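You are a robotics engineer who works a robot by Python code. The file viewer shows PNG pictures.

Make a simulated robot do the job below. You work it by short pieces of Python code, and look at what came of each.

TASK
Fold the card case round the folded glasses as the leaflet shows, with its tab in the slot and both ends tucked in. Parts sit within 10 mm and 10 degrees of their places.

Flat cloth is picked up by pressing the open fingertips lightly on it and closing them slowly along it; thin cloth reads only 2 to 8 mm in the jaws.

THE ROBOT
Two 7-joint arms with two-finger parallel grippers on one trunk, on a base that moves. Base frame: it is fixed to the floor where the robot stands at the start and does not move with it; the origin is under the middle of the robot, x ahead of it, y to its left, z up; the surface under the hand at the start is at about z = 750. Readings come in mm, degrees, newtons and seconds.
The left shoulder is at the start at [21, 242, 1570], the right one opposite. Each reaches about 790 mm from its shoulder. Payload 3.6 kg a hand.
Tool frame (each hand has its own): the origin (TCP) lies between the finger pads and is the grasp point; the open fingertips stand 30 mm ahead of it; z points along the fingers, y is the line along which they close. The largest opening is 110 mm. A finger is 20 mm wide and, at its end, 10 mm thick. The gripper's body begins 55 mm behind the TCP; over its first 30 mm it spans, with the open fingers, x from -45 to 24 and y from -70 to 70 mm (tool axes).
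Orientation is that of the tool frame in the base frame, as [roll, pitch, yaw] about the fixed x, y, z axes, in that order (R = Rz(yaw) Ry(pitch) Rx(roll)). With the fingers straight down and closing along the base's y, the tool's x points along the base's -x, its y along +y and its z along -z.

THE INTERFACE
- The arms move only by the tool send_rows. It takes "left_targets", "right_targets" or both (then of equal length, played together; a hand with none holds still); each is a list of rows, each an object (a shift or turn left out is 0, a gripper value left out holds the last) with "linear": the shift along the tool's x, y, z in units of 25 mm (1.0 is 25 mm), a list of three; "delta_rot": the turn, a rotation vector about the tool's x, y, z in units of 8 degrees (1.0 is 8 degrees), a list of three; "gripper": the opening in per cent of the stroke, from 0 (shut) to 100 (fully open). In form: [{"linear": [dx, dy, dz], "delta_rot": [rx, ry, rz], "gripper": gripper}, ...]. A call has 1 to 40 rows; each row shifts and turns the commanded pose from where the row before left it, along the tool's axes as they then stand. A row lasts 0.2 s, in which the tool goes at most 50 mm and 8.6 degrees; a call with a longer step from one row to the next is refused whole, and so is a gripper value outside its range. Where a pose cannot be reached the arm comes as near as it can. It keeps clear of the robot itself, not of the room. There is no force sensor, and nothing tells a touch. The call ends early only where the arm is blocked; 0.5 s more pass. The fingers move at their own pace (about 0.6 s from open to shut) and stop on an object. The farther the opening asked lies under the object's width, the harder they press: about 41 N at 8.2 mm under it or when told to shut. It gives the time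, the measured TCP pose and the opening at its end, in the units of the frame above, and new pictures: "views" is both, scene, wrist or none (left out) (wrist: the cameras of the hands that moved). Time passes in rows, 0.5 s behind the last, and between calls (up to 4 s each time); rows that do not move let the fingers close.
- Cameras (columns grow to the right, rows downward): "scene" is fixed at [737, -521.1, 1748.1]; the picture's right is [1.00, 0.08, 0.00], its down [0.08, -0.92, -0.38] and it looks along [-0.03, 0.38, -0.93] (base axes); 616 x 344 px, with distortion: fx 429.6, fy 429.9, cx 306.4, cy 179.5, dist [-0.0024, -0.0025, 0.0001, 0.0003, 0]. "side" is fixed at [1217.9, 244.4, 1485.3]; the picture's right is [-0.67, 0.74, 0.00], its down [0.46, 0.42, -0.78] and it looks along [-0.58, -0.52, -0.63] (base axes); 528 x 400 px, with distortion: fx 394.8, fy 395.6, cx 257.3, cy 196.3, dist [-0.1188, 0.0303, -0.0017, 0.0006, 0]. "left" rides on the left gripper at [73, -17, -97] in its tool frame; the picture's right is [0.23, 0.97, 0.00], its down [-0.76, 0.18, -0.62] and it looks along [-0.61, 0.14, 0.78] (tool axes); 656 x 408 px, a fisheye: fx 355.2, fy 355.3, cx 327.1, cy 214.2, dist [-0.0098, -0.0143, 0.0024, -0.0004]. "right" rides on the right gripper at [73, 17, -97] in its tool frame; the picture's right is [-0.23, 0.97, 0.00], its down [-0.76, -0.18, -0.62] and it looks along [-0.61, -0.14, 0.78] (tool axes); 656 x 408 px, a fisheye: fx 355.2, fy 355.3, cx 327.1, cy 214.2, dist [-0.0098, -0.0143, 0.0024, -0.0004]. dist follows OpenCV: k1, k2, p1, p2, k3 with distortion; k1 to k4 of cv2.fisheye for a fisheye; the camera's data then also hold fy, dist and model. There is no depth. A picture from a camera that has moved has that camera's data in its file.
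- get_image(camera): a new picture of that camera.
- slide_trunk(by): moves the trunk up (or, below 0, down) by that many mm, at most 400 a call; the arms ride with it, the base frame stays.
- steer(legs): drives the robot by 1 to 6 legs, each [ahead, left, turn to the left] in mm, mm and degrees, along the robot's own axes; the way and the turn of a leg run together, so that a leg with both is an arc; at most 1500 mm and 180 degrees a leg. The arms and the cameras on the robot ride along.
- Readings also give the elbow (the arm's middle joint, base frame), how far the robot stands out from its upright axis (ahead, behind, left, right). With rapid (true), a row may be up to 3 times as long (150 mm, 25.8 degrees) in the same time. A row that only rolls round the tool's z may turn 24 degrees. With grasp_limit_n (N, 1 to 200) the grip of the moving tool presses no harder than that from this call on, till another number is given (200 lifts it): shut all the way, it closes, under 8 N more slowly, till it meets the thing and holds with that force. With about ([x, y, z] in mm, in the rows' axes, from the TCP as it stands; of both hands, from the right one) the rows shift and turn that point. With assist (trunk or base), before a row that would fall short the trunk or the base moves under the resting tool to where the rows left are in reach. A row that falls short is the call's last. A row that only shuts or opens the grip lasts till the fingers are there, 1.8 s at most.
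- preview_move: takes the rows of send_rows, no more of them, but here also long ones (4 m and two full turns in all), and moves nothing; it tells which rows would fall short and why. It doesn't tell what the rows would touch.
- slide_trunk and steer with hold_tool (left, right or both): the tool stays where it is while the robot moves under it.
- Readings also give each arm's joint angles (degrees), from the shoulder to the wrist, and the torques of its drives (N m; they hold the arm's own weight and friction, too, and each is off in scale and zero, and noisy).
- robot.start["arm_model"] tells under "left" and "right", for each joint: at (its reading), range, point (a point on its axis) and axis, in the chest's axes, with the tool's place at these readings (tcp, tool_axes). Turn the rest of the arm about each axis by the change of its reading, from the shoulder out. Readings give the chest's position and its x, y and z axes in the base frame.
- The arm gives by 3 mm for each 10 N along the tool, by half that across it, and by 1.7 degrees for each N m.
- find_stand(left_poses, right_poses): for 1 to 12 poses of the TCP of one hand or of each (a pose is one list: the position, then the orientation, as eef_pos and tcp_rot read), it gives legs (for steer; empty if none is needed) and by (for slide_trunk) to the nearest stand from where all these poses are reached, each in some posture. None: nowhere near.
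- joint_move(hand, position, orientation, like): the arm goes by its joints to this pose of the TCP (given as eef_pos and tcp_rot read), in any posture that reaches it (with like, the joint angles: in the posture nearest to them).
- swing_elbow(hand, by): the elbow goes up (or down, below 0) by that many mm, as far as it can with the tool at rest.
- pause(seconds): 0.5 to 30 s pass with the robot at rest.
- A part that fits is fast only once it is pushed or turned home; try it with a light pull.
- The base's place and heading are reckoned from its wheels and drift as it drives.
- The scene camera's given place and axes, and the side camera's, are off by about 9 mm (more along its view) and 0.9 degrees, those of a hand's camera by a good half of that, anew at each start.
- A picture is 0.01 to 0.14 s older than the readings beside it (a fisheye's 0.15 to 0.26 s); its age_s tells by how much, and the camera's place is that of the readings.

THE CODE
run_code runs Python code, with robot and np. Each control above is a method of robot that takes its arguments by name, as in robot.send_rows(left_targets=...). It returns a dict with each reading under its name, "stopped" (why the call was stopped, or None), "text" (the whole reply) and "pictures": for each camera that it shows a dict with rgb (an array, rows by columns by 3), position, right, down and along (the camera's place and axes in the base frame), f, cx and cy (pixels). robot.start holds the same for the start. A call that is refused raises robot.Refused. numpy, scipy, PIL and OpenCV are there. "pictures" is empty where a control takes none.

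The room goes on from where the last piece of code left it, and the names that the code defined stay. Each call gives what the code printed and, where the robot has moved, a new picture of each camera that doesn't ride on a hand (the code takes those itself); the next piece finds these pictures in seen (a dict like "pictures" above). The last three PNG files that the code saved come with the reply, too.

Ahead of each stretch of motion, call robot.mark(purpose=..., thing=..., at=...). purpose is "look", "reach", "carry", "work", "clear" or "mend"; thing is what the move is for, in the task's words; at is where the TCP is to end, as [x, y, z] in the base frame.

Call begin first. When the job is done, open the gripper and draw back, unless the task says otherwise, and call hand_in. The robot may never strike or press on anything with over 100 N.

Request:
begin()

```text
The code runs in /workdir/runs/start0.
t: 0.0
left_eef_pos: [284.3, 14.9, 1066.7]
left_tcp_rot: [180.0, 0.0, 180.0]
left_gripper_width: 109.8
left_joint angles: [5.0, -2.3, -42.0, 89.4, 40.4, -116.3, 80.9]
left_joint torques: [9.0, -4.72, 0.14, 7.62, 0.04, 0.0, -0.05]
left_elbow: [71.9, 211.6, 1260.9]
right_eef_pos: [374.0, -429.7, 1090.3]
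right_tcp_rot: [-180.0, -0.1, -180.0]
right_gripper_width: 110.0
right_joint angles: [17.9, 51.8, -36.8, 81.2, 80.2, -86.9, 40.2]
right_joint torques: [9.67, 9.27, 5.67, 2.58, -0.02, -0.05, -0.15]
right_elbow: [107.4, -474.3, 1381.5]
trunk travel left (down, up): [-683.0, 80.0]
robot x, y, heading: [4.8, 3.0, 0.1]
stands out: [433.0, 270.0, 304.0, 551.0]
chest position: [1.9, -1.3, 1570.9]
chest axes: [[1.0, 0.0, -0.0019], [0.0, 1.0, 0.0002], [0.0019, -0.0002, 1.0]]
at 0 s; pictures: scene, side
```

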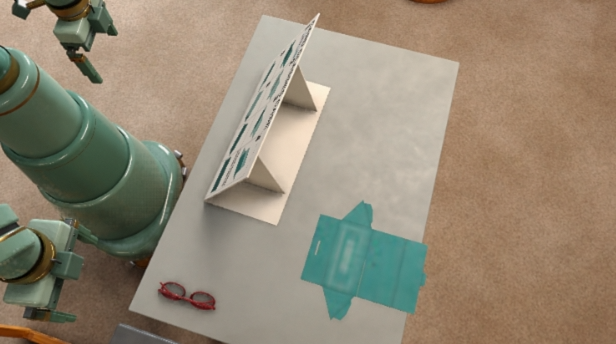

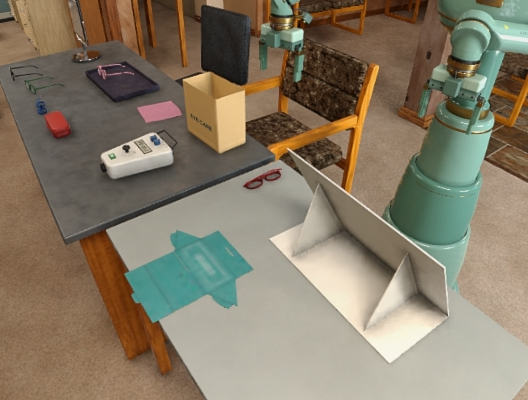

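```python
import cv2, json
from PIL import Image
print(robot.start.keys())
for k,v in robot.start.items():
    if k not in('pictures','text'): print(k,v)
P={}
for c in ['left','right','scene','side']:
    r=robot.get_image(camera=c)
    p=r['pictures'][c]; P[c]=p
    print(c,{k:v for k,v in p.items() if k!='rgb'})
def save(p,name,s=2,box=None):
    im=p['rgb'] if isinstance(p,dict) else p
    if box: im=im[box[1]:box[3],box[0]:box[2]]
    im=cv2.resize(im,None,fx=s,fy=s,interpolation=cv2.INTER_CUBIC)
    Image.fromarray(im).save(name)
save(P['left'],'l.png');save(P['right'],'r.png');save(P['scene'],'s.png',2.5)
```

```text
dict_keys(['stopped', 'text', 't', 'left_eef_pos', 'left_tcp_rot', 'left_gripper_width', 'left_joint angles', 'left_joint torques', 'left_elbow', 'right_eef_pos', 'right_tcp_rot', 'right_gripper_width', 'right_joint angles', 'right_joint torques', 'right_elbow', 'trunk travel left (down, up)', 'robot x, y, heading', 'stands out', 'chest position', 'chest axes', 'pictures', 'arm_model'])
stopped None
t 0.0
left_eef_pos [284.3, 14.9, 1066.7]
left_tcp_rot [180.0, 0.0, 180.0]
left_gripper_width 109.8
left_joint angles [5.0, -2.3, -42.0, 89.4, 40.4, -116.3, 80.9]
left_joint torques [9.0, -4.72, 0.14, 7.62, 0.04, 0.0, -0.05]
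left_elbow [71.9, 211.6, 1260.9]
right_eef_pos [374.0, -429.7, 1090.3]
right_tcp_rot [-180.0, -0.1, -180.0]
right_gripper_width 110.0
right_joint angles [17.9, 51.8, -36.8, 81.2, 80.2, -86.9, 40.2]
right_joint torques [9.67, 9.27, 5.67, 2.58, -0.02, -0.05, -0.15]
right_elbow [107.4, -474.3, 1381.5]
trunk travel left (down, up) [-683.0, 80.0]
robot x, y, heading [4.8, 3.0, 0.1]
stands out [433.0, 270.0, 304.0, 551.0]
chest position [1.9, -1.3, 1570.9]
chest axes [[1.0, 0.0, -0.0019], [0.0, 1.0, 0.0002], [0.0019, -0.0002, 1.0]]
arm_model {'left': {'at': [5.04, -2.32, -41.95, 89.44, 40.42, -116.26, 80.93], 'range': [[-66.0, 170.0], [-23.0, 147.0], [-147.0, 147.0], [2.0, 144.0], [-164.0, 164.0], [-164.0, 164.0], [-172.0, 172.0]], 'point': [[19.6, 174.0, 0.2], [19.6, 242.0, 0.2], [27.9, 238.2, -93.0], [68.6, 209.9, -307.6], [139.1, 147.3, -329.0], [283.9, 16.4, -312.8], [284.0, 16.4, -367.8]], 'axis': [[0.0, -1.0, 0.0002], [0.9961, 0.0, 0.0881], [-0.0881, 0.0406, 0.9953], [-0.6686, -0.7431, -0.0288], [-0.7392, 0.6683, -0.083], [-0.8559, -0.1364, 0.4987], [-0.0017, 0.0002, 1.0]], 'slides': [False, False, False, False, False, False, False], 'tcp': [284.2, 16.4, -502.8], 'tool_axes': [[-1.0, -0.0001, -0.0017], [-0.0001, 1.0, -0.0002], [0.0017, -0.0002, -1.0]]}, 'right': {'at': [17.94, 51.8, -36.82, 81.18, 80.16, -86.89, 40.23], 'range': [[-66.0, 170.0], [-23.0, 147.0], [-147.0, 147.0], [2.0, 144.0], [-164.0, 164.0], [-164.0, 164.0], [-172.0, 172.0]], 'point': [[19.6, -173.4, 0.3], [19.6, -241.4, 0.3], [37.5, -315.0, -54.7], [105.5, -475.8, -189.1], [192.2, -477.5, -231.8], [373.4, -429.3, -288.4], [373.6, -429.4, -343.4]], 'axis': [[0.0, -1.0, 0.0002], [-0.9513, -0.0001, -0.3083], [0.1907, -0.7859, -0.5882], [0.3762, -0.4949, 0.7833], [0.9252, 0.2457, -0.2891], [0.5606, -0.6614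, -0.4983], [0.0022, -0.001, -1.0]], 'slides': [False, False, False, False, False, False, False], 'tcp': [373.9, -429.5, -478.4], 'tool_axes': [[-1.0, -0.0004, -0.0022], [-0.0004, 1.0, -0.001], [0.0022, -0.001, -1.0]]}}
left {'position': array([ 210.8,   -1.2, 1164.2]), 'right': array([-2.275e-01,  9.737e-01,  4.000e-04]), 'down': array([0.761 , 0.1775, 0.624 ]), 'along': array([ 0.6076,  0.1423, -0.7814]), 'f': 355.2, 'cx': 327.1, 'cy': 214.2, 'fy': 355.3, 'dist': array([-0.0098, -0.0143,  0.0024, -0.0004]), 'model': 'fisheye', 'age_s': 0.242}
right {'position': array([ 302. , -413.1, 1189.3]), 'right': array([ 2.261e-01,  9.741e-01, -4.000e-04]), 'down': array([ 0.7619, -0.1765,  0.6232]), 'along': array([ 0.6069, -0.1412, -0.7821]), 'f': 355.2, 'cx': 327.1, 'cy': 214.2, 'fy': 355.3, 'dist': array([-0.0098, -0.0143,  0.0024, -0.0004]), 'model': 'fisheye', 'age_s': 0.177}
scene {'position': array([ 737. , -521.1, 1748.1]), 'right': array([0.9967, 0.0814, 0.    ]), 'down': array([ 0.0754, -0.9228, -0.3779]), 'along': array([-0.0308,  0.3767, -0.9258]), 'f': 429.6, 'cx': 306.4, 'cy': 179.5, 'fy': 429.9, 'dist': array([-0.0024, -0.0025,  0.0001,  0.0003,  0.    ]), 'model': 'radial', 'age_s': 0.037}
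side {'position': array([1217.9,  244.4, 1485.3]), 'right': array([-0.6722,  0.7404,  0.    ]), 'down': array([ 0.4636,  0.4209, -0.7797]), 'along': array([-0.5773, -0.5241, -0.6262]), 'f': 394.8, 'cx': 257.3, 'cy': 196.3, 'fy': 395.6, 'dist': array([-0.1188,  0.0303, -0.0017,  0.0006,  0.    ]), 'model': 'radial', 'age_s': 0.04}
at 0 s; pictures: l.png, r.png, s.png
```

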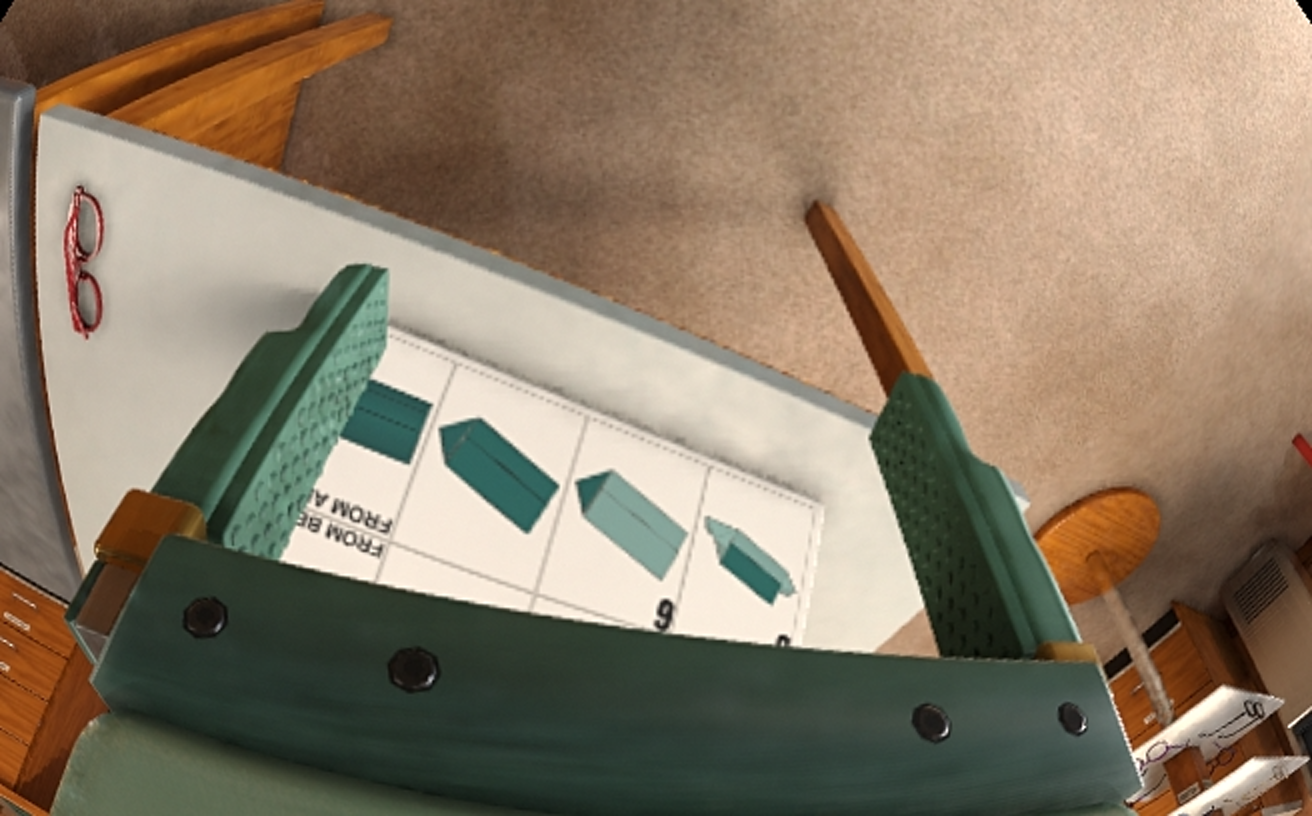

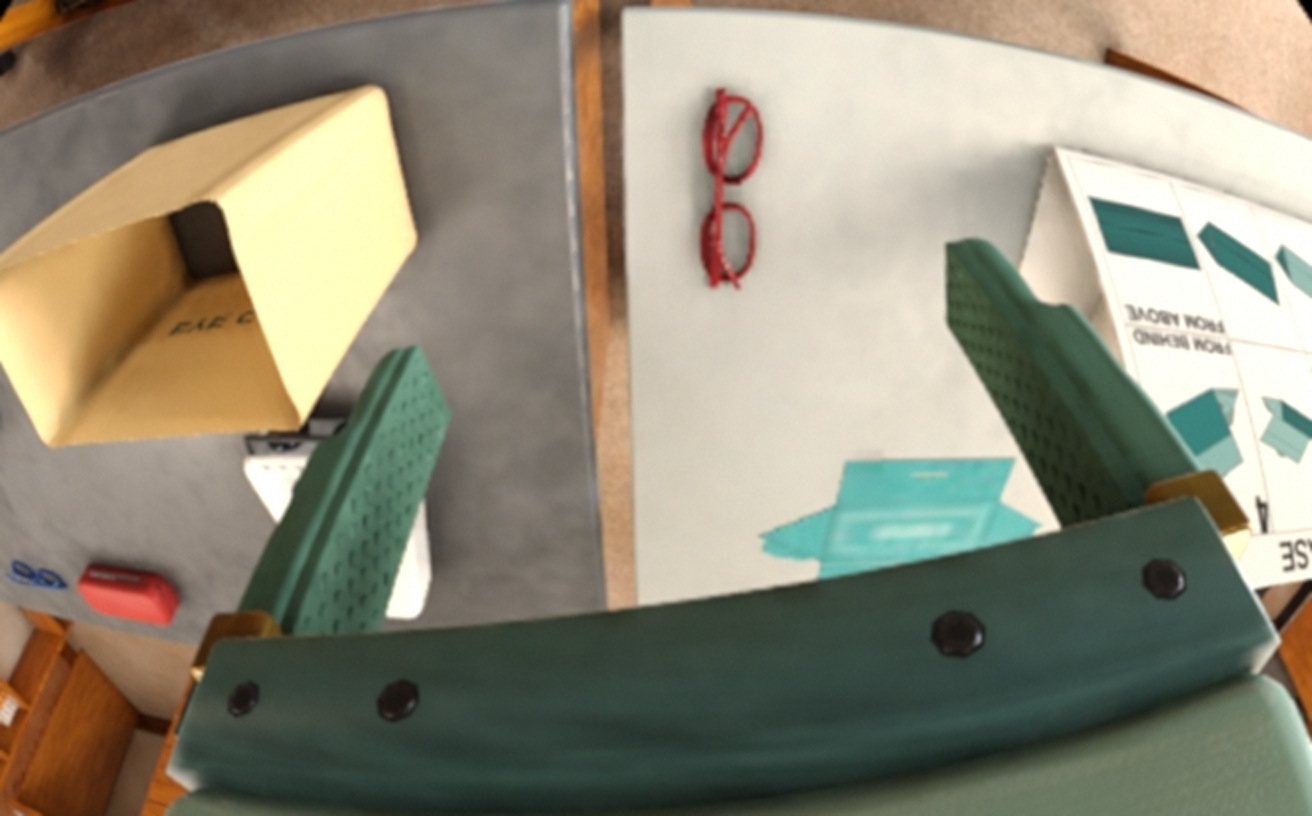

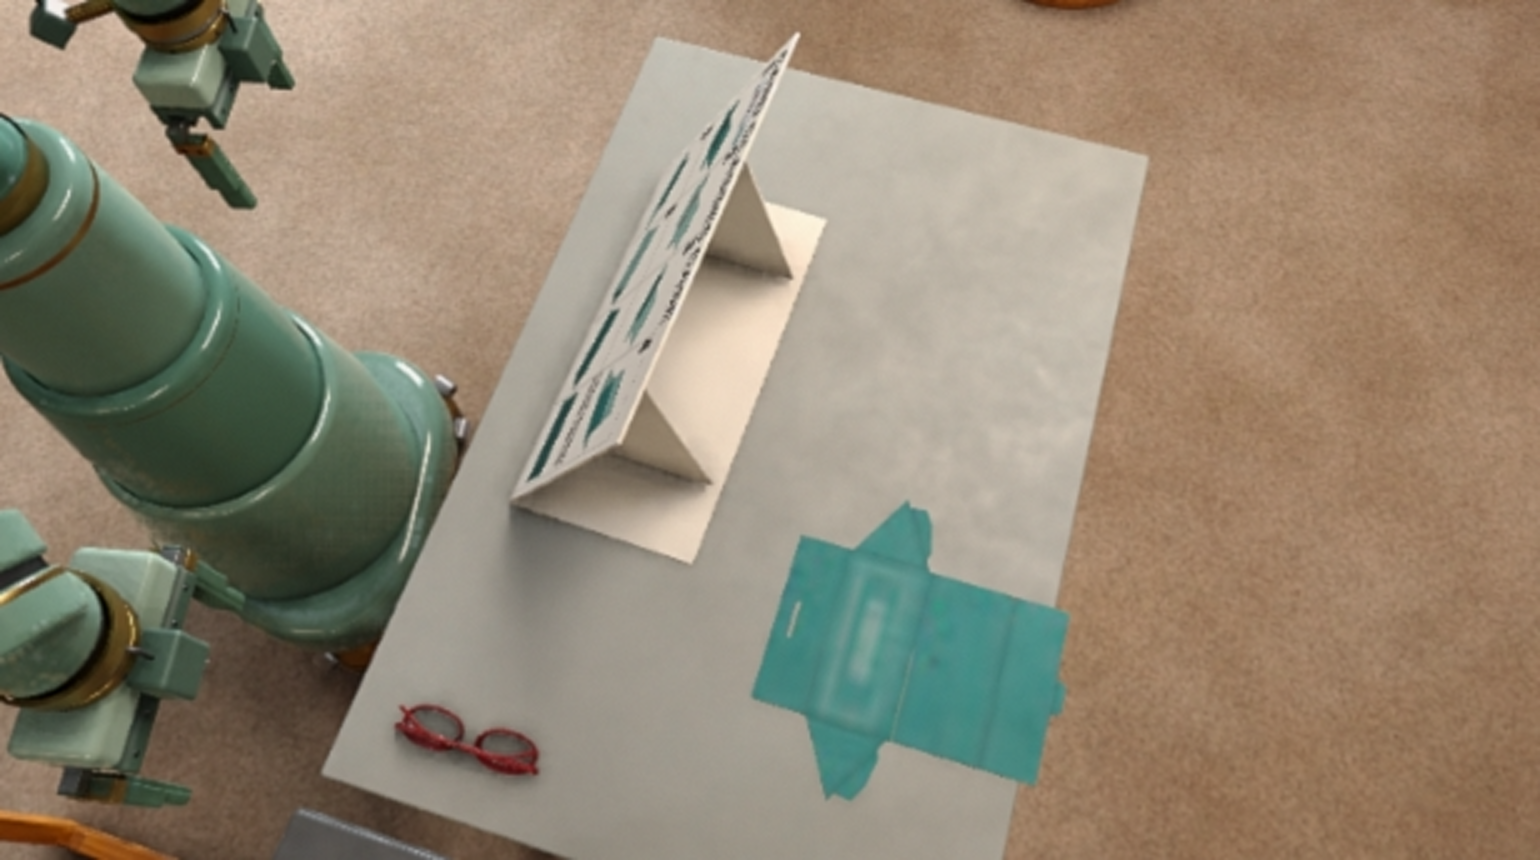

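```python
from scipy.spatial.transform import Rotation as Rot
np.set_printoptions(precision=1,suppress=True,linewidth=160)
def ray(p,u,v):
    K=np.array([[p['f'],0,p['cx']],[0,p.get('fy',p['f']),p['cy']],[0,0,1.]])
    pt=np.array([[[u,v]]],float)
    if p['model']=='fisheye':
        x=(u-p['cx'])/p['f']; y=(v-p['cy'])/p['fy']; td=np.hypot(x,y); th=td; k=p['dist']
        for i in range(20):
            th=td/(1+k[0]*th**2+k[1]*th**4+k[2]*th**6+k[3]*th**8)
        s=np.sin(th)/max(td,1e-9)
        d=x*s*np.array(p['right'])+y*s*np.array(p['down'])+np.cos(th)*np.array(p['along'])
    else:
        x,y=cv2.undistortPoints(pt,K,np.array(p['dist'],float))[0,0]
        d=x*np.array(p['right'])+y*np.array(p['down'])+np.array(p['along'])
    return np.array(p['position'],float),d/np.linalg.norm(d)
def onz(p,u,v,z=750):
    o,d=ray(p,u,v); return o+d*(z-o[2])/d[2]
def proj(p,X):
    X=np.atleast_2d(np.array(X,float))-p['position']
    x=X@p['right'];y=X@p['down'];z=X@p['along'];k=p['dist']
    if p['model']=='fisheye':
        r=np.hypot(x,y);th=np.arctan2(r,z);td=th*(1+k[0]*th**2+k[1]*th**4+k[2]*th**6+k[3]*th**8)
        return np.c_[p['cx']+p['f']*td*x/np.maximum(r,1e-9),p['cy']+p['fy']*td*y/np.maximum(r,1e-9)]
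    x=x/z;y=y/z;r2=x*x+y*y;s=1+k[0]*r2+k[1]*r2**2+k[4]*r2**3
    return np.c_[p['cx']+p['f']*(x*s+2*k[2]*x*y+k[3]*(r2+2*x*x)),p['cy']+p['fy']*(y*s+k[2]*(r2+2*y*y)+2*k[3]*x*y)]
def tri(obs):
    A=np.zeros((3,3));b=np.zeros(3);rs=[]
    for p,u,v in obs:
        o,d=ray(p,u,v);M=np.eye(3)-np.outer(d,d);A+=M;b+=M@o;rs.append((o,M))
    X=np.linalg.solve(A,b)
    return X,[round(float(np.linalg.norm(M@(X-o))),1) for o,M in rs]
S=P['scene'];D=P['side']
def s25(u,v): return ((u+.5)/2.5-.5,(v+.5)/2.5-.5)
for n,uv in dict(t1=(322,774),t2=(657,38),t3=(1148,157),t4=(1003,858),lf1=(512,502),lf2=(692,562),lf3=(827,219),c1=(801,536),c2=(752,696),c3=(1034,784),c4=(1069,613),e1=(908,501),e2=(828,798),g1=(398,715),g2=(538,765)).items():
    print(n,onz(S,*s25(*uv)))
print(tri([(S,*s25(797,34)),(D,446,266)]),tri([(S,*s25(620,443)),(D,288,149)]))
print(tri([(S,*s25(692,562)),(D,270,238)]),tri([(S,*s25(827,219)),(D,390,362)]))
print(tri([(S,*s25(801,536)),(D,253,268)]),tri([(S,*s25(752,696)),(D,218,230)]))
save(D,'d.png',3); save(S,'s.png',8,(285,190,440,330)); save(D,'d2.png',8,(115,215,265,330))
```

```text
t1 [ 332.7 -459.6  750. ]
t2 [530.4 401.5 750. ]
t3 [1104.   275.6  750. ]
t4 [ 939.6 -480.3  750. ]
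lf1 [ 458.4 -191.   750. ]
lf2 [ 641.6 -237.4  750. ]
lf3 [747.6 163.3 750. ]
c1 [ 744.4 -202.7  750. ]
c2 [ 710.2 -359.5  750. ]
c3 [ 967.2 -416.2  750. ]
c4 [1002.1 -258.   750. ]
e1 [ 846.8 -158.2  750. ]
e2 [ 785.1 -443.   750. ]
g1 [ 389.7 -403.   750. ]
g2 [ 524.2 -436.   750. ]
(array([ 703.5,  189.9, 1000.5]), [4.7, 4.7]) (array([ 601.5, -221.7, 1005. ]), [1.0, 1.0])
(array([ 640.4, -234.6,  740.9]), [0.3, 0.3]) (array([745.5, 177.6, 733. ]), [3.1, 3.1])
(array([ 744.8, -198.9,  737.3]), [0.4, 0.4]) (array([ 711.1, -358.8,  741. ]), [1.4, 1.4])
at 0 s; pictures: d.png, s.png, d2.png
```

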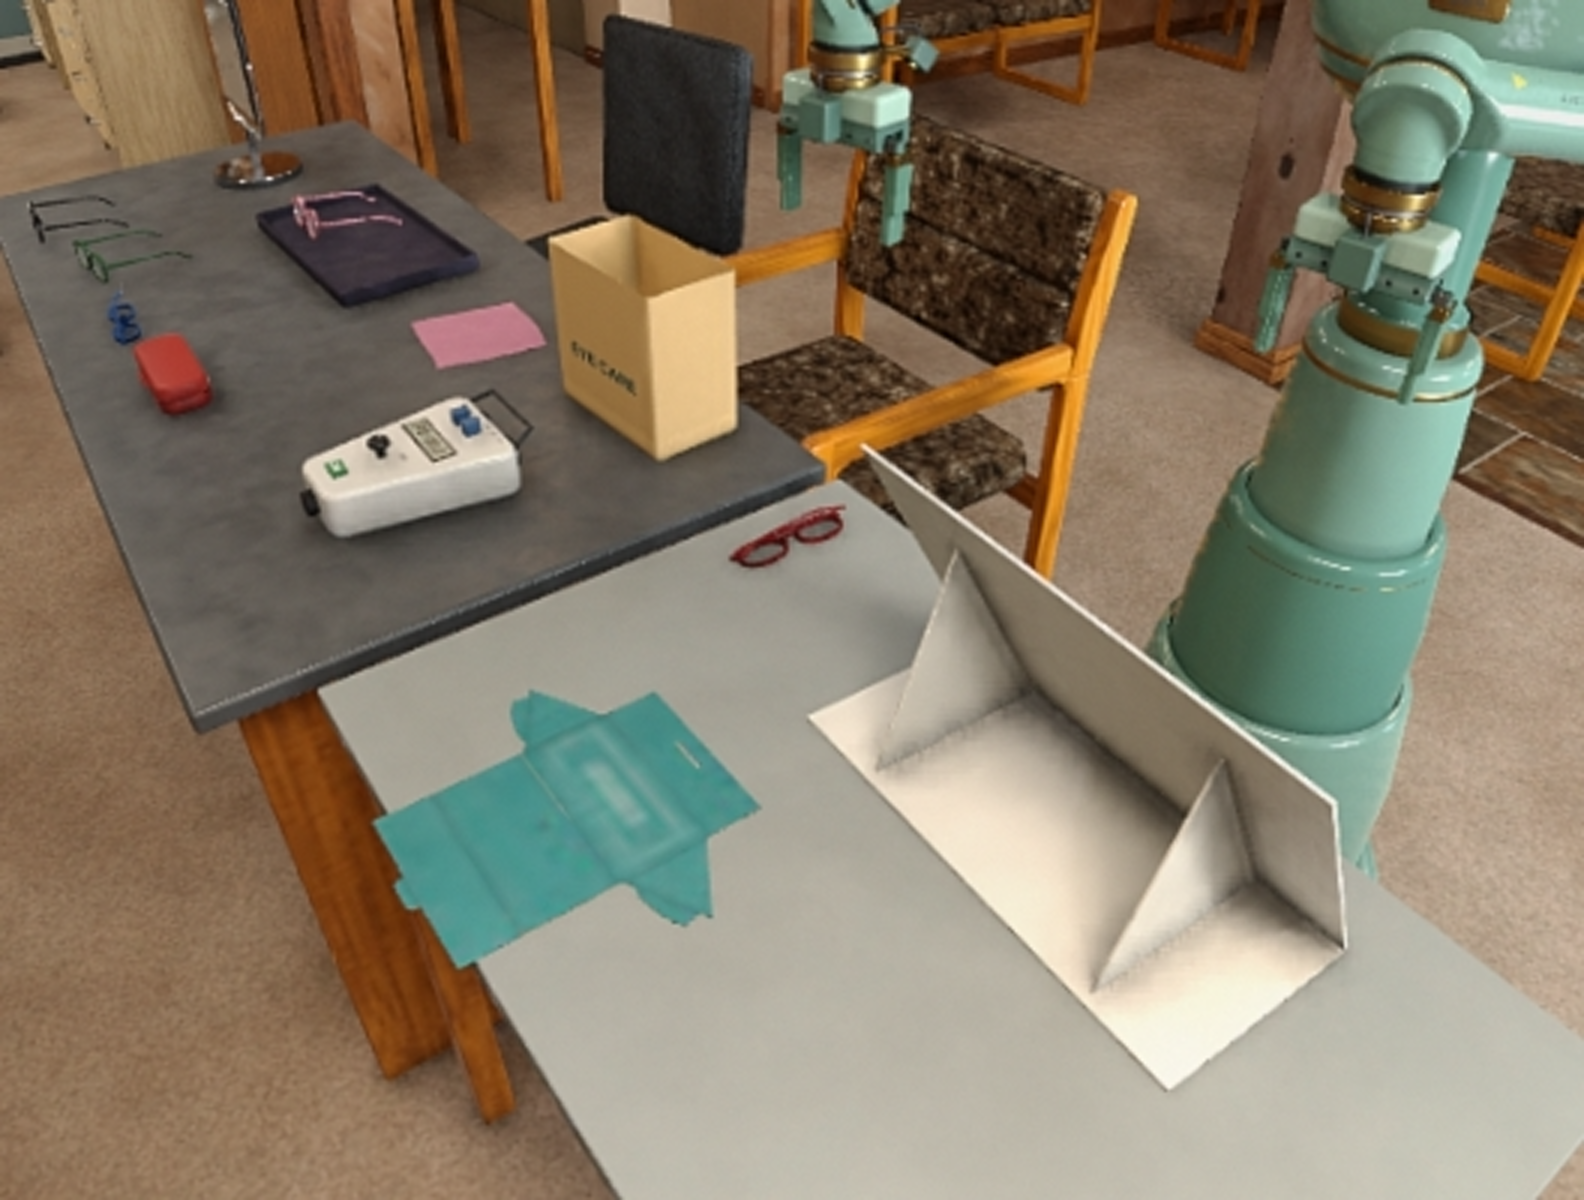

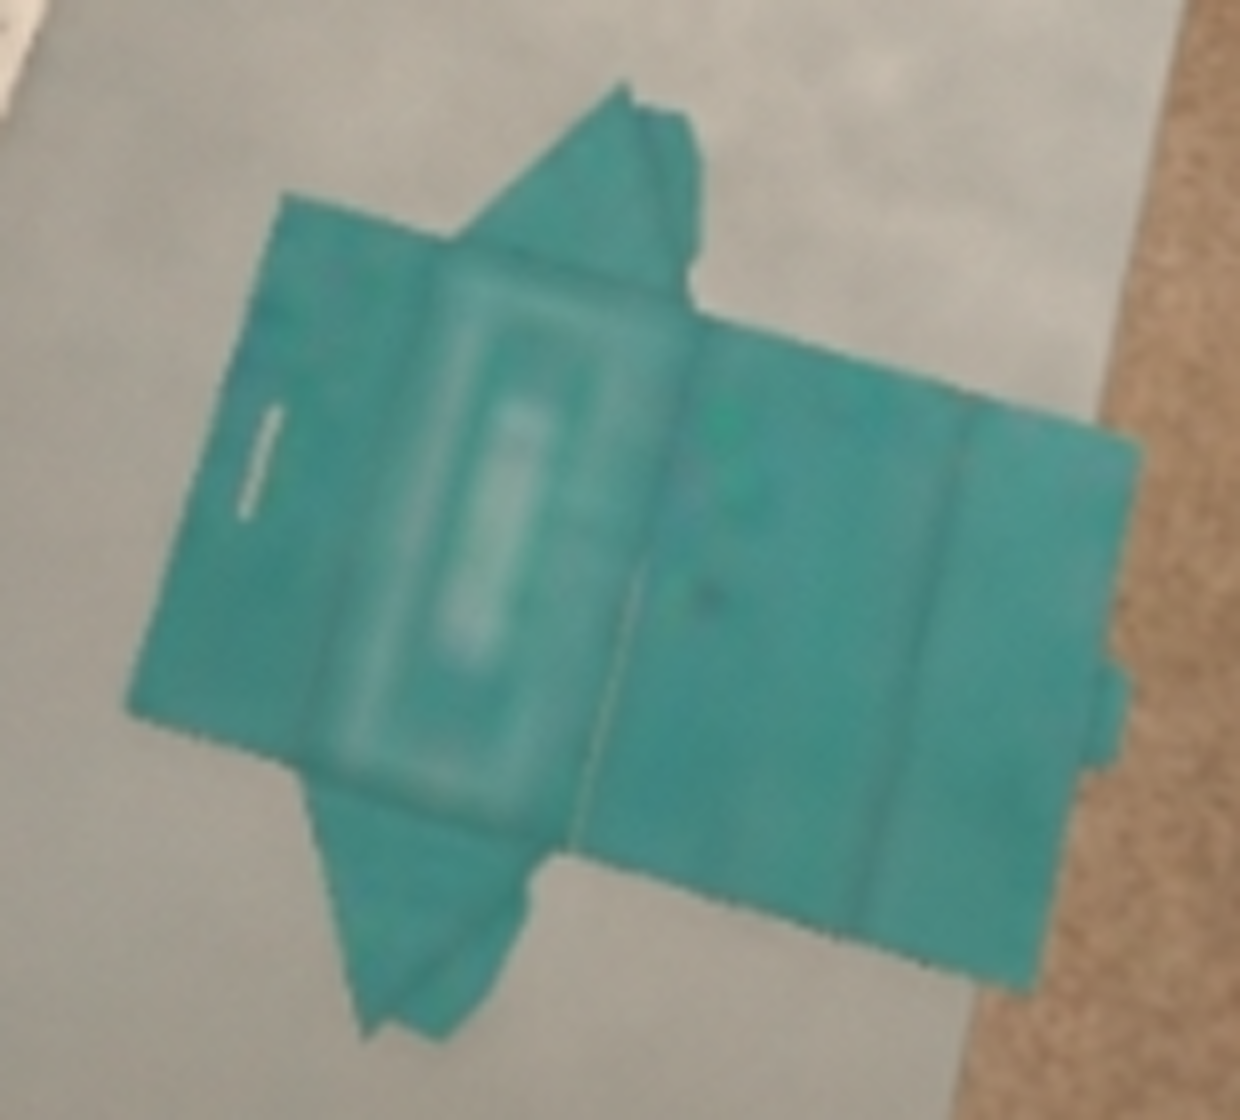

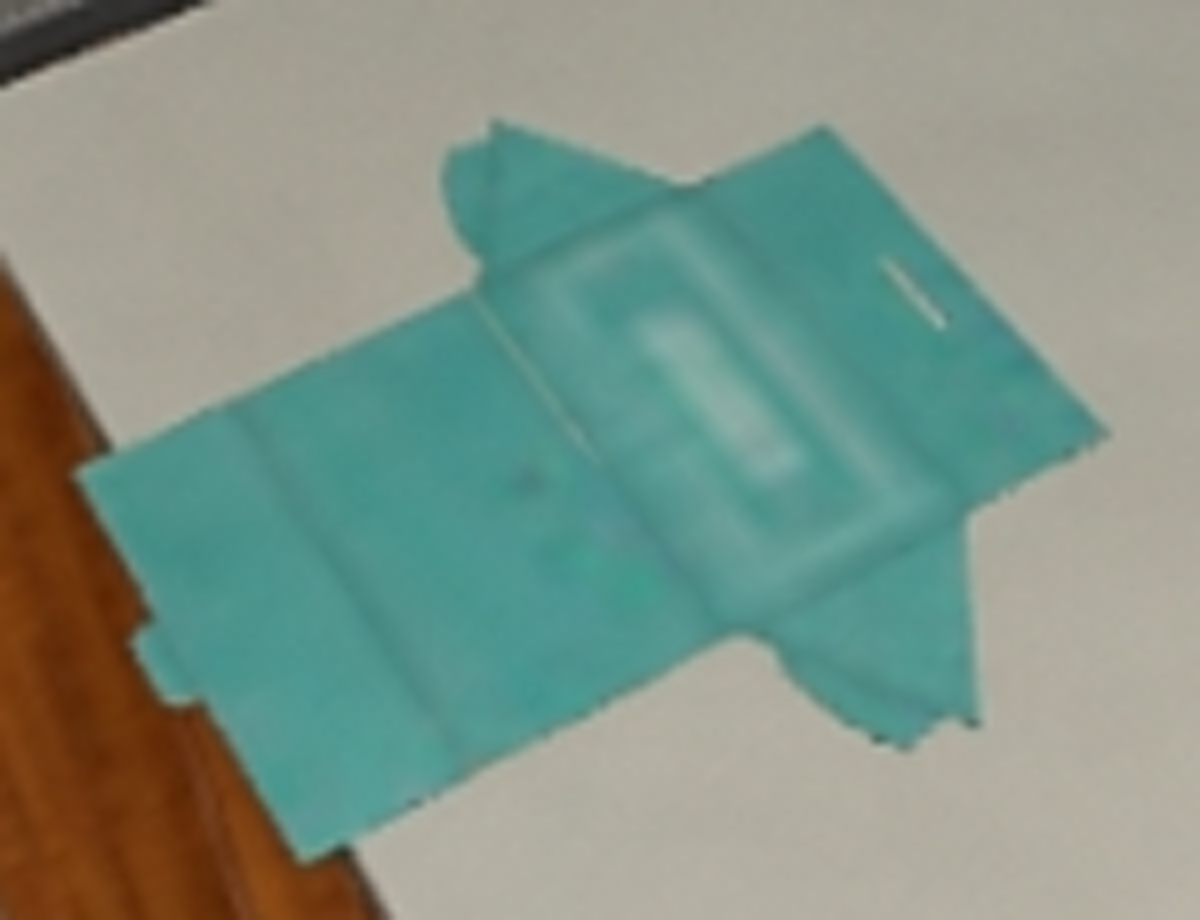

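```python
from scipy.spatial.transform import Slerp
ST=dict(robot.start)
def upd(r):
    for k,v in r.items():
        if k not in('pictures',): ST[k]=v
    for c,p in (r.get('pictures') or {}).items(): P[c]=p
    return r
def pose(h): return np.array(ST[h+'_eef_pos'],float),Rot.from_euler('xyz',ST[h+'_tcp_rot'],degrees=True)
CAM={'left':(np.array([73,-17,-97.]),),'right':(np.array([73,17,-97.]),)}
for h in CAM:
    p,R=pose(h);c=P[h]
    CAM[h]=dict(pos=R.inv().apply(c['position']-p),right=R.inv().apply(c['right']),down=R.inv().apply(c['down']),along=R.inv().apply(c['along']))
    print(h,{k:np.round(v,3).tolist() for k,v in CAM[h].items()})
def camat(h,p,R):
    c=dict(P[h]);c['position']=p+R.apply(CAM[h]['pos'])
    for k in('right','down','along'):c[k]=R.apply(CAM[h][k])
    return c
L0=P['left'].copy();R0=P['right'].copy();S0=S.copy();D0=D.copy()
bl=np.array([458,-189,745.]);tl=np.array([601.5,-221.7,1005]);tr=np.array([703.5,189.9,1002]);br=bl+tr-tl
def show_leaf(p,R,name):
    c=camat('left',p,R);im=L0['rgb'].copy()
    for a,b in((bl,tl),(tl,tr),(tr,br),(br,bl)):
        q=proj(c,np.linspace(a,b,20));cv2.polylines(im,[q.astype(np.int32)],False,(255,0,0),1)
    return im
p,R=pose('left')
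ims=[]
for pit,yaw,dp in[(0,0,(0,0,0)),(30,-10,(30,30,30)),(35,-20,(30,90,40)),(40,-22,(60,80,20))]:
    R2=Rot.from_euler('z',yaw,degrees=True)*Rot.from_euler('y',-pit,degrees=True)*R
    ims.append(show_leaf(p+dp,R2,''))
Image.fromarray(np.vstack([np.hstack(ims[:2]),np.hstack(ims[2:])])).save('a.png')
```

```text
left {'pos': [73.5, -16.1, -97.5], 'right': [0.228, 0.974, -0.0], 'down': [-0.761, 0.178, -0.624], 'along': [-0.608, 0.142, 0.781]}
right {'pos': [72.173, 16.6, -98.874], 'right': [-0.226, 0.974, 0.0], 'down': [-0.761, -0.177, -0.625], 'along': [-0.608, -0.141, 0.781]}
at 0 s; pictures: a.png
```

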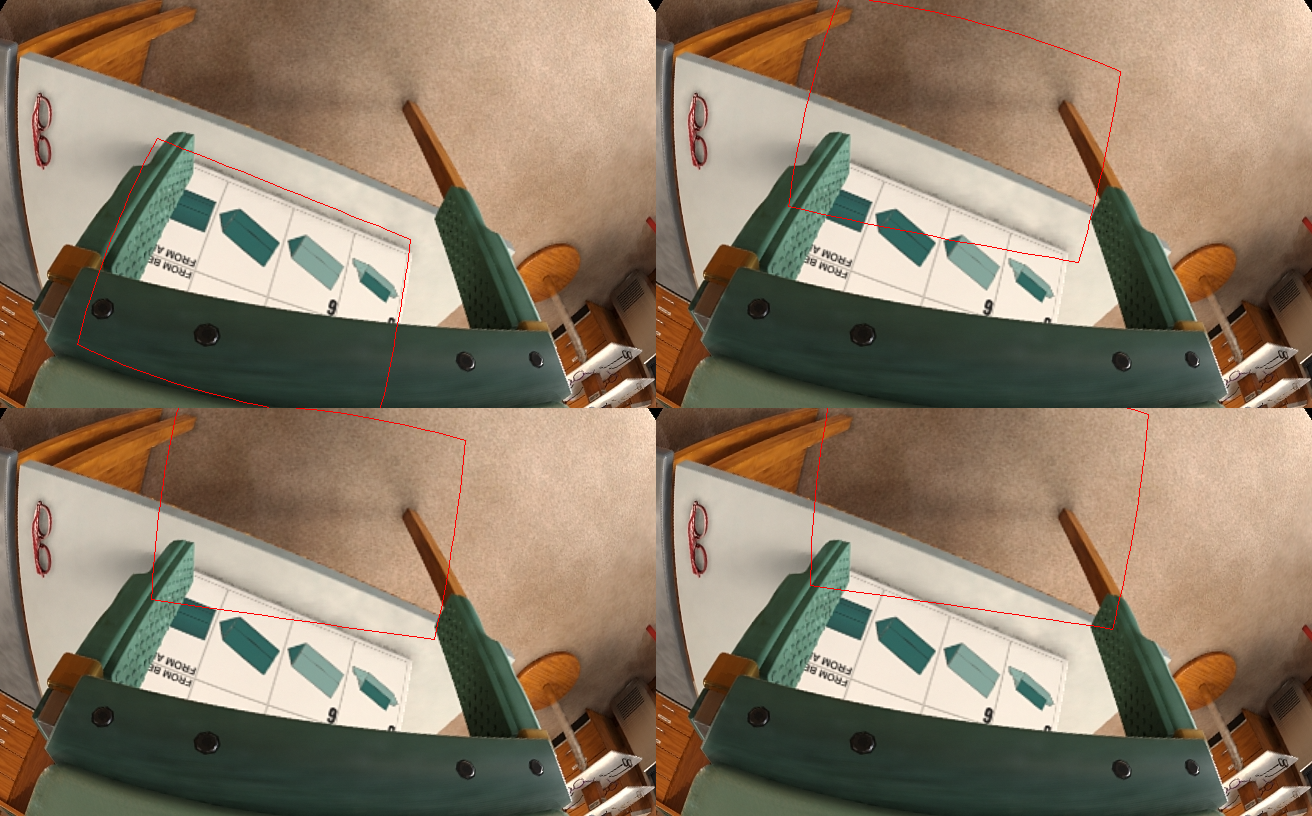

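```python
CAM['left']['pos']=np.array([73,-17,-97.]);CAM['right']['pos']=np.array([73,17,-97.])
def rows_from(p0,R0_,poses):
    rows=[];p,R=p0,R0_
    for it in poses:
        q,Q=it[0],it[1]
        row={'linear':(R.inv().apply(np.array(q)-p)/25).tolist(),'delta_rot':((R.inv()*Q).as_rotvec(degrees=True)/8).tolist()}
        if len(it)>2 and it[2] is not None: row['gripper']=float(np.clip(it[2]/1.1,0,100))
        rows.append(row);p,R=np.array(q,float),Q
    return rows
def dense(p0,R0_,wps,v=35,w=7,n=None,ease=True):
    # wps: (pos,R,grip_mm or None); v mm/row, w deg/row
    ps=[np.array(p0,float)]+[np.array(x[0],float) for x in wps];Rs=[R0_]+[x[1] for x in wps]
    gs=[x[2] if len(x)>2 else None for x in wps]
    vs=[x[3] if len(x)>3 else v for x in wps]
    T=[0]
    for i in range(len(wps)):
        T.append(T[-1]+max(np.linalg.norm(ps[i+1]-ps[i])/vs[i],np.degrees((Rs[i].inv()*Rs[i+1]).magnitude())/w,1e-3))
    T=np.array(T);sl=Slerp(T,Rot.concatenate(Rs))
    N=n or max(1,int(np.ceil(T[-1]+(1.2 if ease and T[-1]>1.5 else 0))))
    wt=np.ones(N)
    if ease and N>=3: wt[0]=.5;wt[-1]=.4
    ts=np.cumsum(wt)/wt.sum()*T[-1];ts[-1]=T[-1];out=[]
    for t in ts:
        i=min(max(np.searchsorted(T,t)-1,0),len(wps)-1);a=(t-T[i])/(T[i+1]-T[i])
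        out.append((ps[i]*(1-a)+ps[i+1]*a,sl(min(t,T[-1])),gs[i]))
    return out
def brief(r):
    s='t %.1f stopped %s'%(r['t'],r['stopped'])
    for h in('left','right'):
        if h+'_eef_pos' in r: s+='\n %s %s %s g%.1f q%s'%(h,r[h+'_eef_pos'],r[h+'_tcp_rot'],r[h+'_gripper_width'],r.get(h+'_joint angles'))
    print(s)
def play(L=None,Rr=None,views='wrist',pre=False,**kw):
    n=max(len(L or []),len(Rr or []))
    for a in range(0,n,40):
        args={}
        for h,x in(('left',L),('right',Rr)):
            if x:
                x=list(x)+[x[-1]]*(n-len(x));args[h+'_targets']=rows_from(*pose(h),x[a:a+40])
        if pre:
            r=robot.preview_move(**args);print(r['text']);return r
        r=upd(robot.send_rows(views=views,**args,**kw));brief(r)
        if r['stopped']: print(r['text']);break
    return r
def go(h,wps,v=35,w=7,views='wrist',pre=False,**kw):
    d=dense(*pose(h),wps,v,w)
    return play(d if h=='left' else None,d if h=='right' else None,views,pre,**kw)
p,R=pose('left')
R2=Rot.from_euler('z',-9,degrees=True)*Rot.from_euler('y',-25,degrees=True)*R
tg=p+(35,25,15)
robot.mark(purpose='look',thing='leaflet',at=tg.tolist())
r=go('left',[(tg,R2)])
print(tg,R2.as_euler('xyz',degrees=True));print(r['text'])
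c=upd(robot.get_image(camera='left'))['pictures']['left'];LF=c
save(c['rgb'][::-1,::-1].copy(),'l.png',2)
def rect(c,o,ex,ey,W,H,s=3):
    u,v=np.meshgrid(np.arange(int(W*s))/s,np.arange(int(H*s))/s)
    X=o+u.reshape(-1,1)*ex+v.reshape(-1,1)*ey
    q=proj(c,X).astype(np.float32).reshape(*u.shape,2)
    return cv2.remap(c['rgb'],q[...,0],q[...,1],cv2.INTER_CUBIC)
ex=(tl-tr)/np.linalg.norm(tl-tr);ey=(bl-tl)/np.linalg.norm(bl-tl)
Image.fromarray(rect(c,tr-20*ex-20*ey,ex,ey,470,340,3.4)).save('a.png')
```

```text
t 1.5 stopped None
 left [318.2, 41.1, 1083.6] [-179.9, 24.8, 171.1] g109.8 q[5.4, 12.6, -53.4, 101.1, 21.1, -91.3, 73.9]
 right [374.2, -430.0, 1089.8] [-180.0, -0.1, -180.0] g110.0 q[18.0, 51.7, -36.8, 81.0, 80.2, -86.9, 40.1]
[ 319.3   39.9 1081.7] [180.  25. 171.]
t: 1.5
left_eef_pos: [318.2, 41.1, 1083.6]
left_tcp_rot: [-179.9, 24.8, 171.1]
left_gripper_width: 109.8
left_joint angles: [5.4, 12.6, -53.4, 101.1, 21.1, -91.3, 73.9]
left_joint torques: [8.79, -3.04, 2.03, 7.72, -0.43, 0.2, -0.09]
left_elbow: [65.6, 286.5, 1265.3]
right_eef_pos: [374.2, -430.0, 1089.8]
right_tcp_rot: [-180.0, -0.1, -180.0]
right_gripper_width: 110.0
right_joint angles: [18.0, 51.7, -36.8, 81.0, 80.2, -86.9, 40.1]
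right_joint torques: [9.65, 9.29, 5.22, 2.71, -0.03, -0.03, -0.18]
right_elbow: [107.4, -474.3, 1381.5]
left joints allow a turn about the tool's z of: [320.0, -60.0]
trunk travel left (down, up): [-683.0, 80.0]
robot x, y, heading: [4.8, 3.0, 0.1]
stands out: [433.0, 270.0, 352.0, 550.0]
chest position: [1.8, -1.5, 1570.9]
chest axes: [[1.0, 0.0, -0.0018], [0.0, 1.0, 0.0003], [0.0018, -0.0003, 1.0]]
at 2 s; pictures: scene, side, l.png, a.png
```

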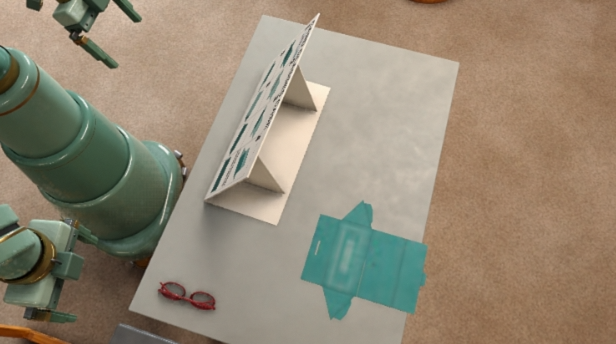

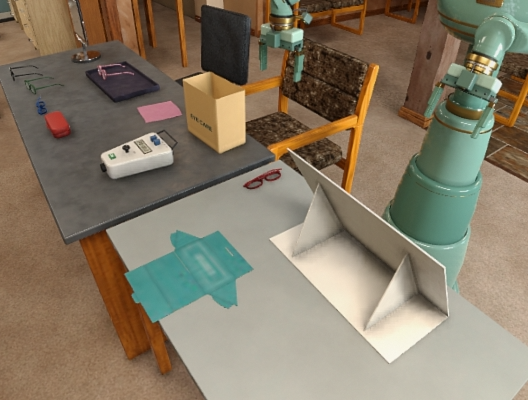

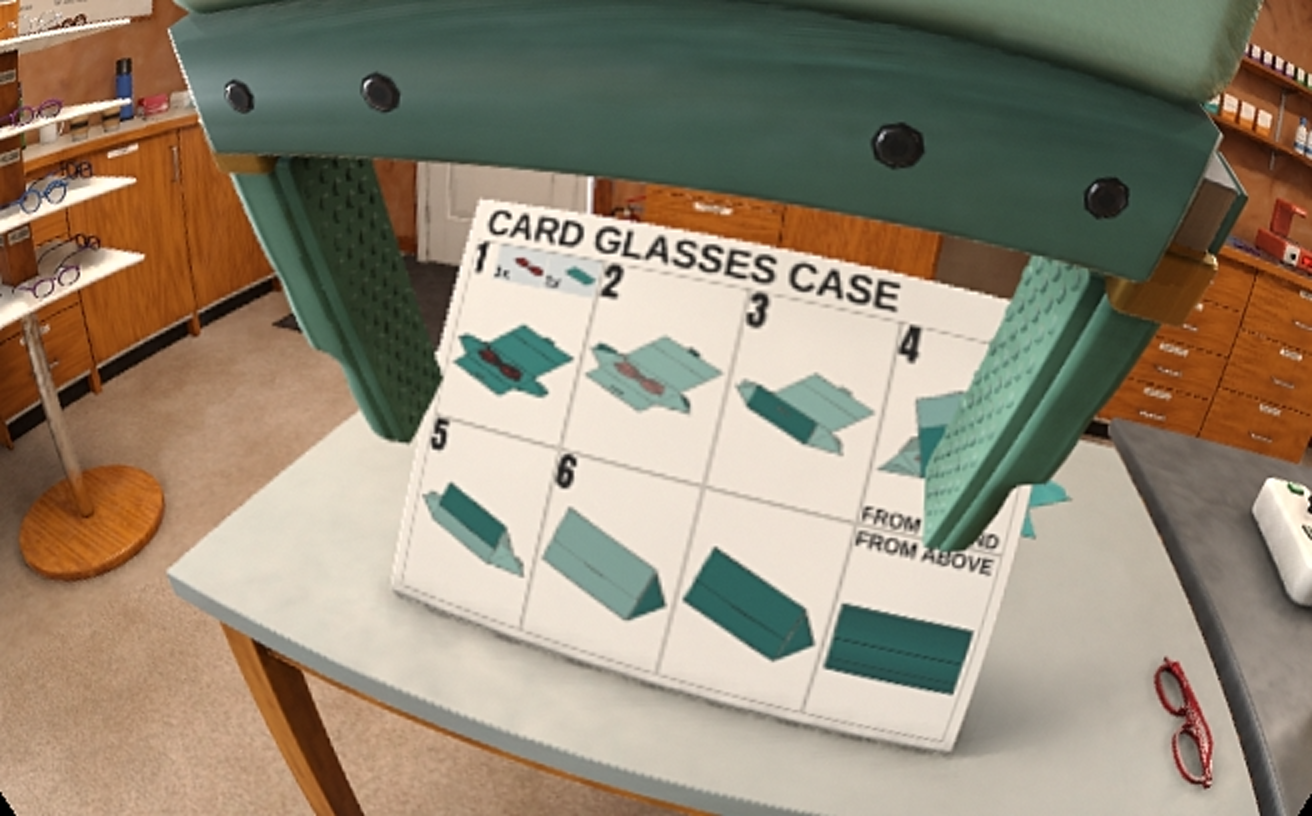

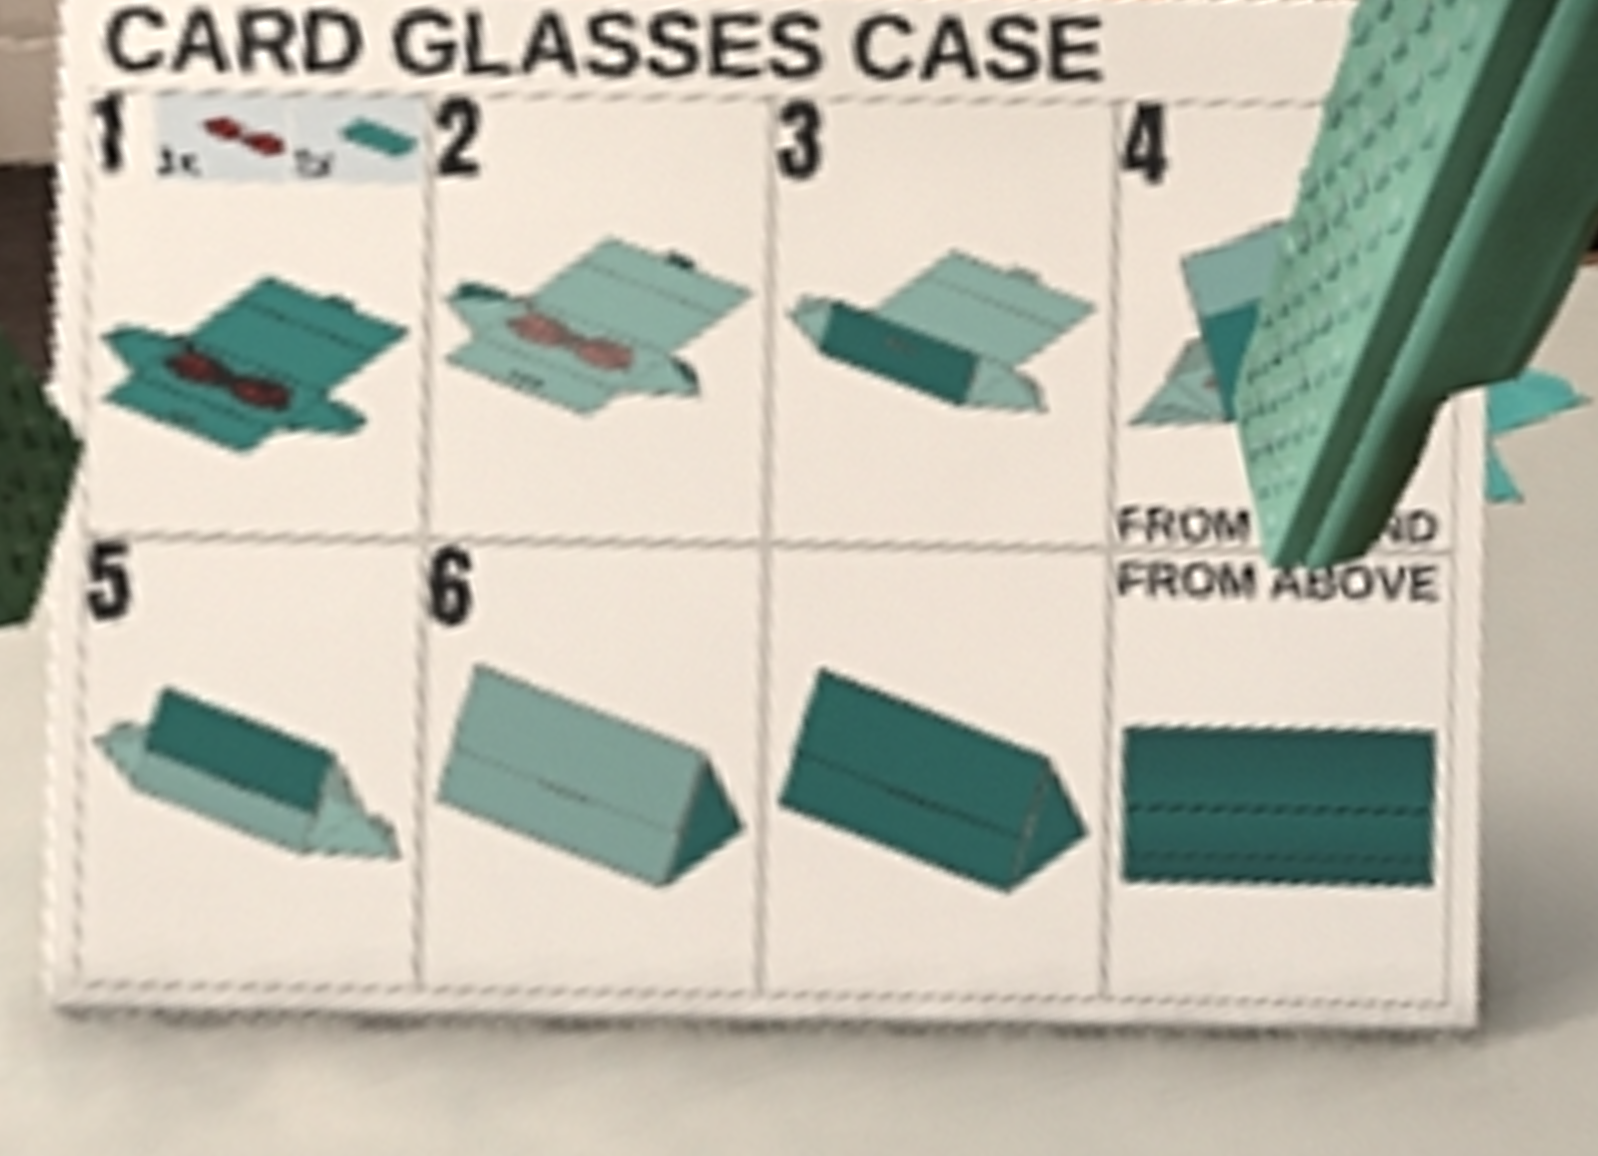

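```python
def avg(cam,n=6):
    ps=[robot.get_image(camera=cam)['pictures'][cam] for i in range(n)]
    c=dict(ps[-1]);c['rgb']=np.mean([q['rgb'] for q in ps],0).round().astype(np.uint8);P[cam]=c;return c
LF=avg('left',10)
Image.fromarray(rect(LF,tr+0*ex+40*ey,ex,ey,210,80,7.5)).save('a.png')
Image.fromarray(rect(LF,tr+0*ex+0*ey,ex,ey,110,40,12)).save('b.png')
RR=avg('right',10)
Image.fromarray(rect(RR,tr+200*ex+0*ey,ex,ey,230,150,6)).save('c.png')
```

```text
at 2 s; pictures: a.png, b.png, c.png
```

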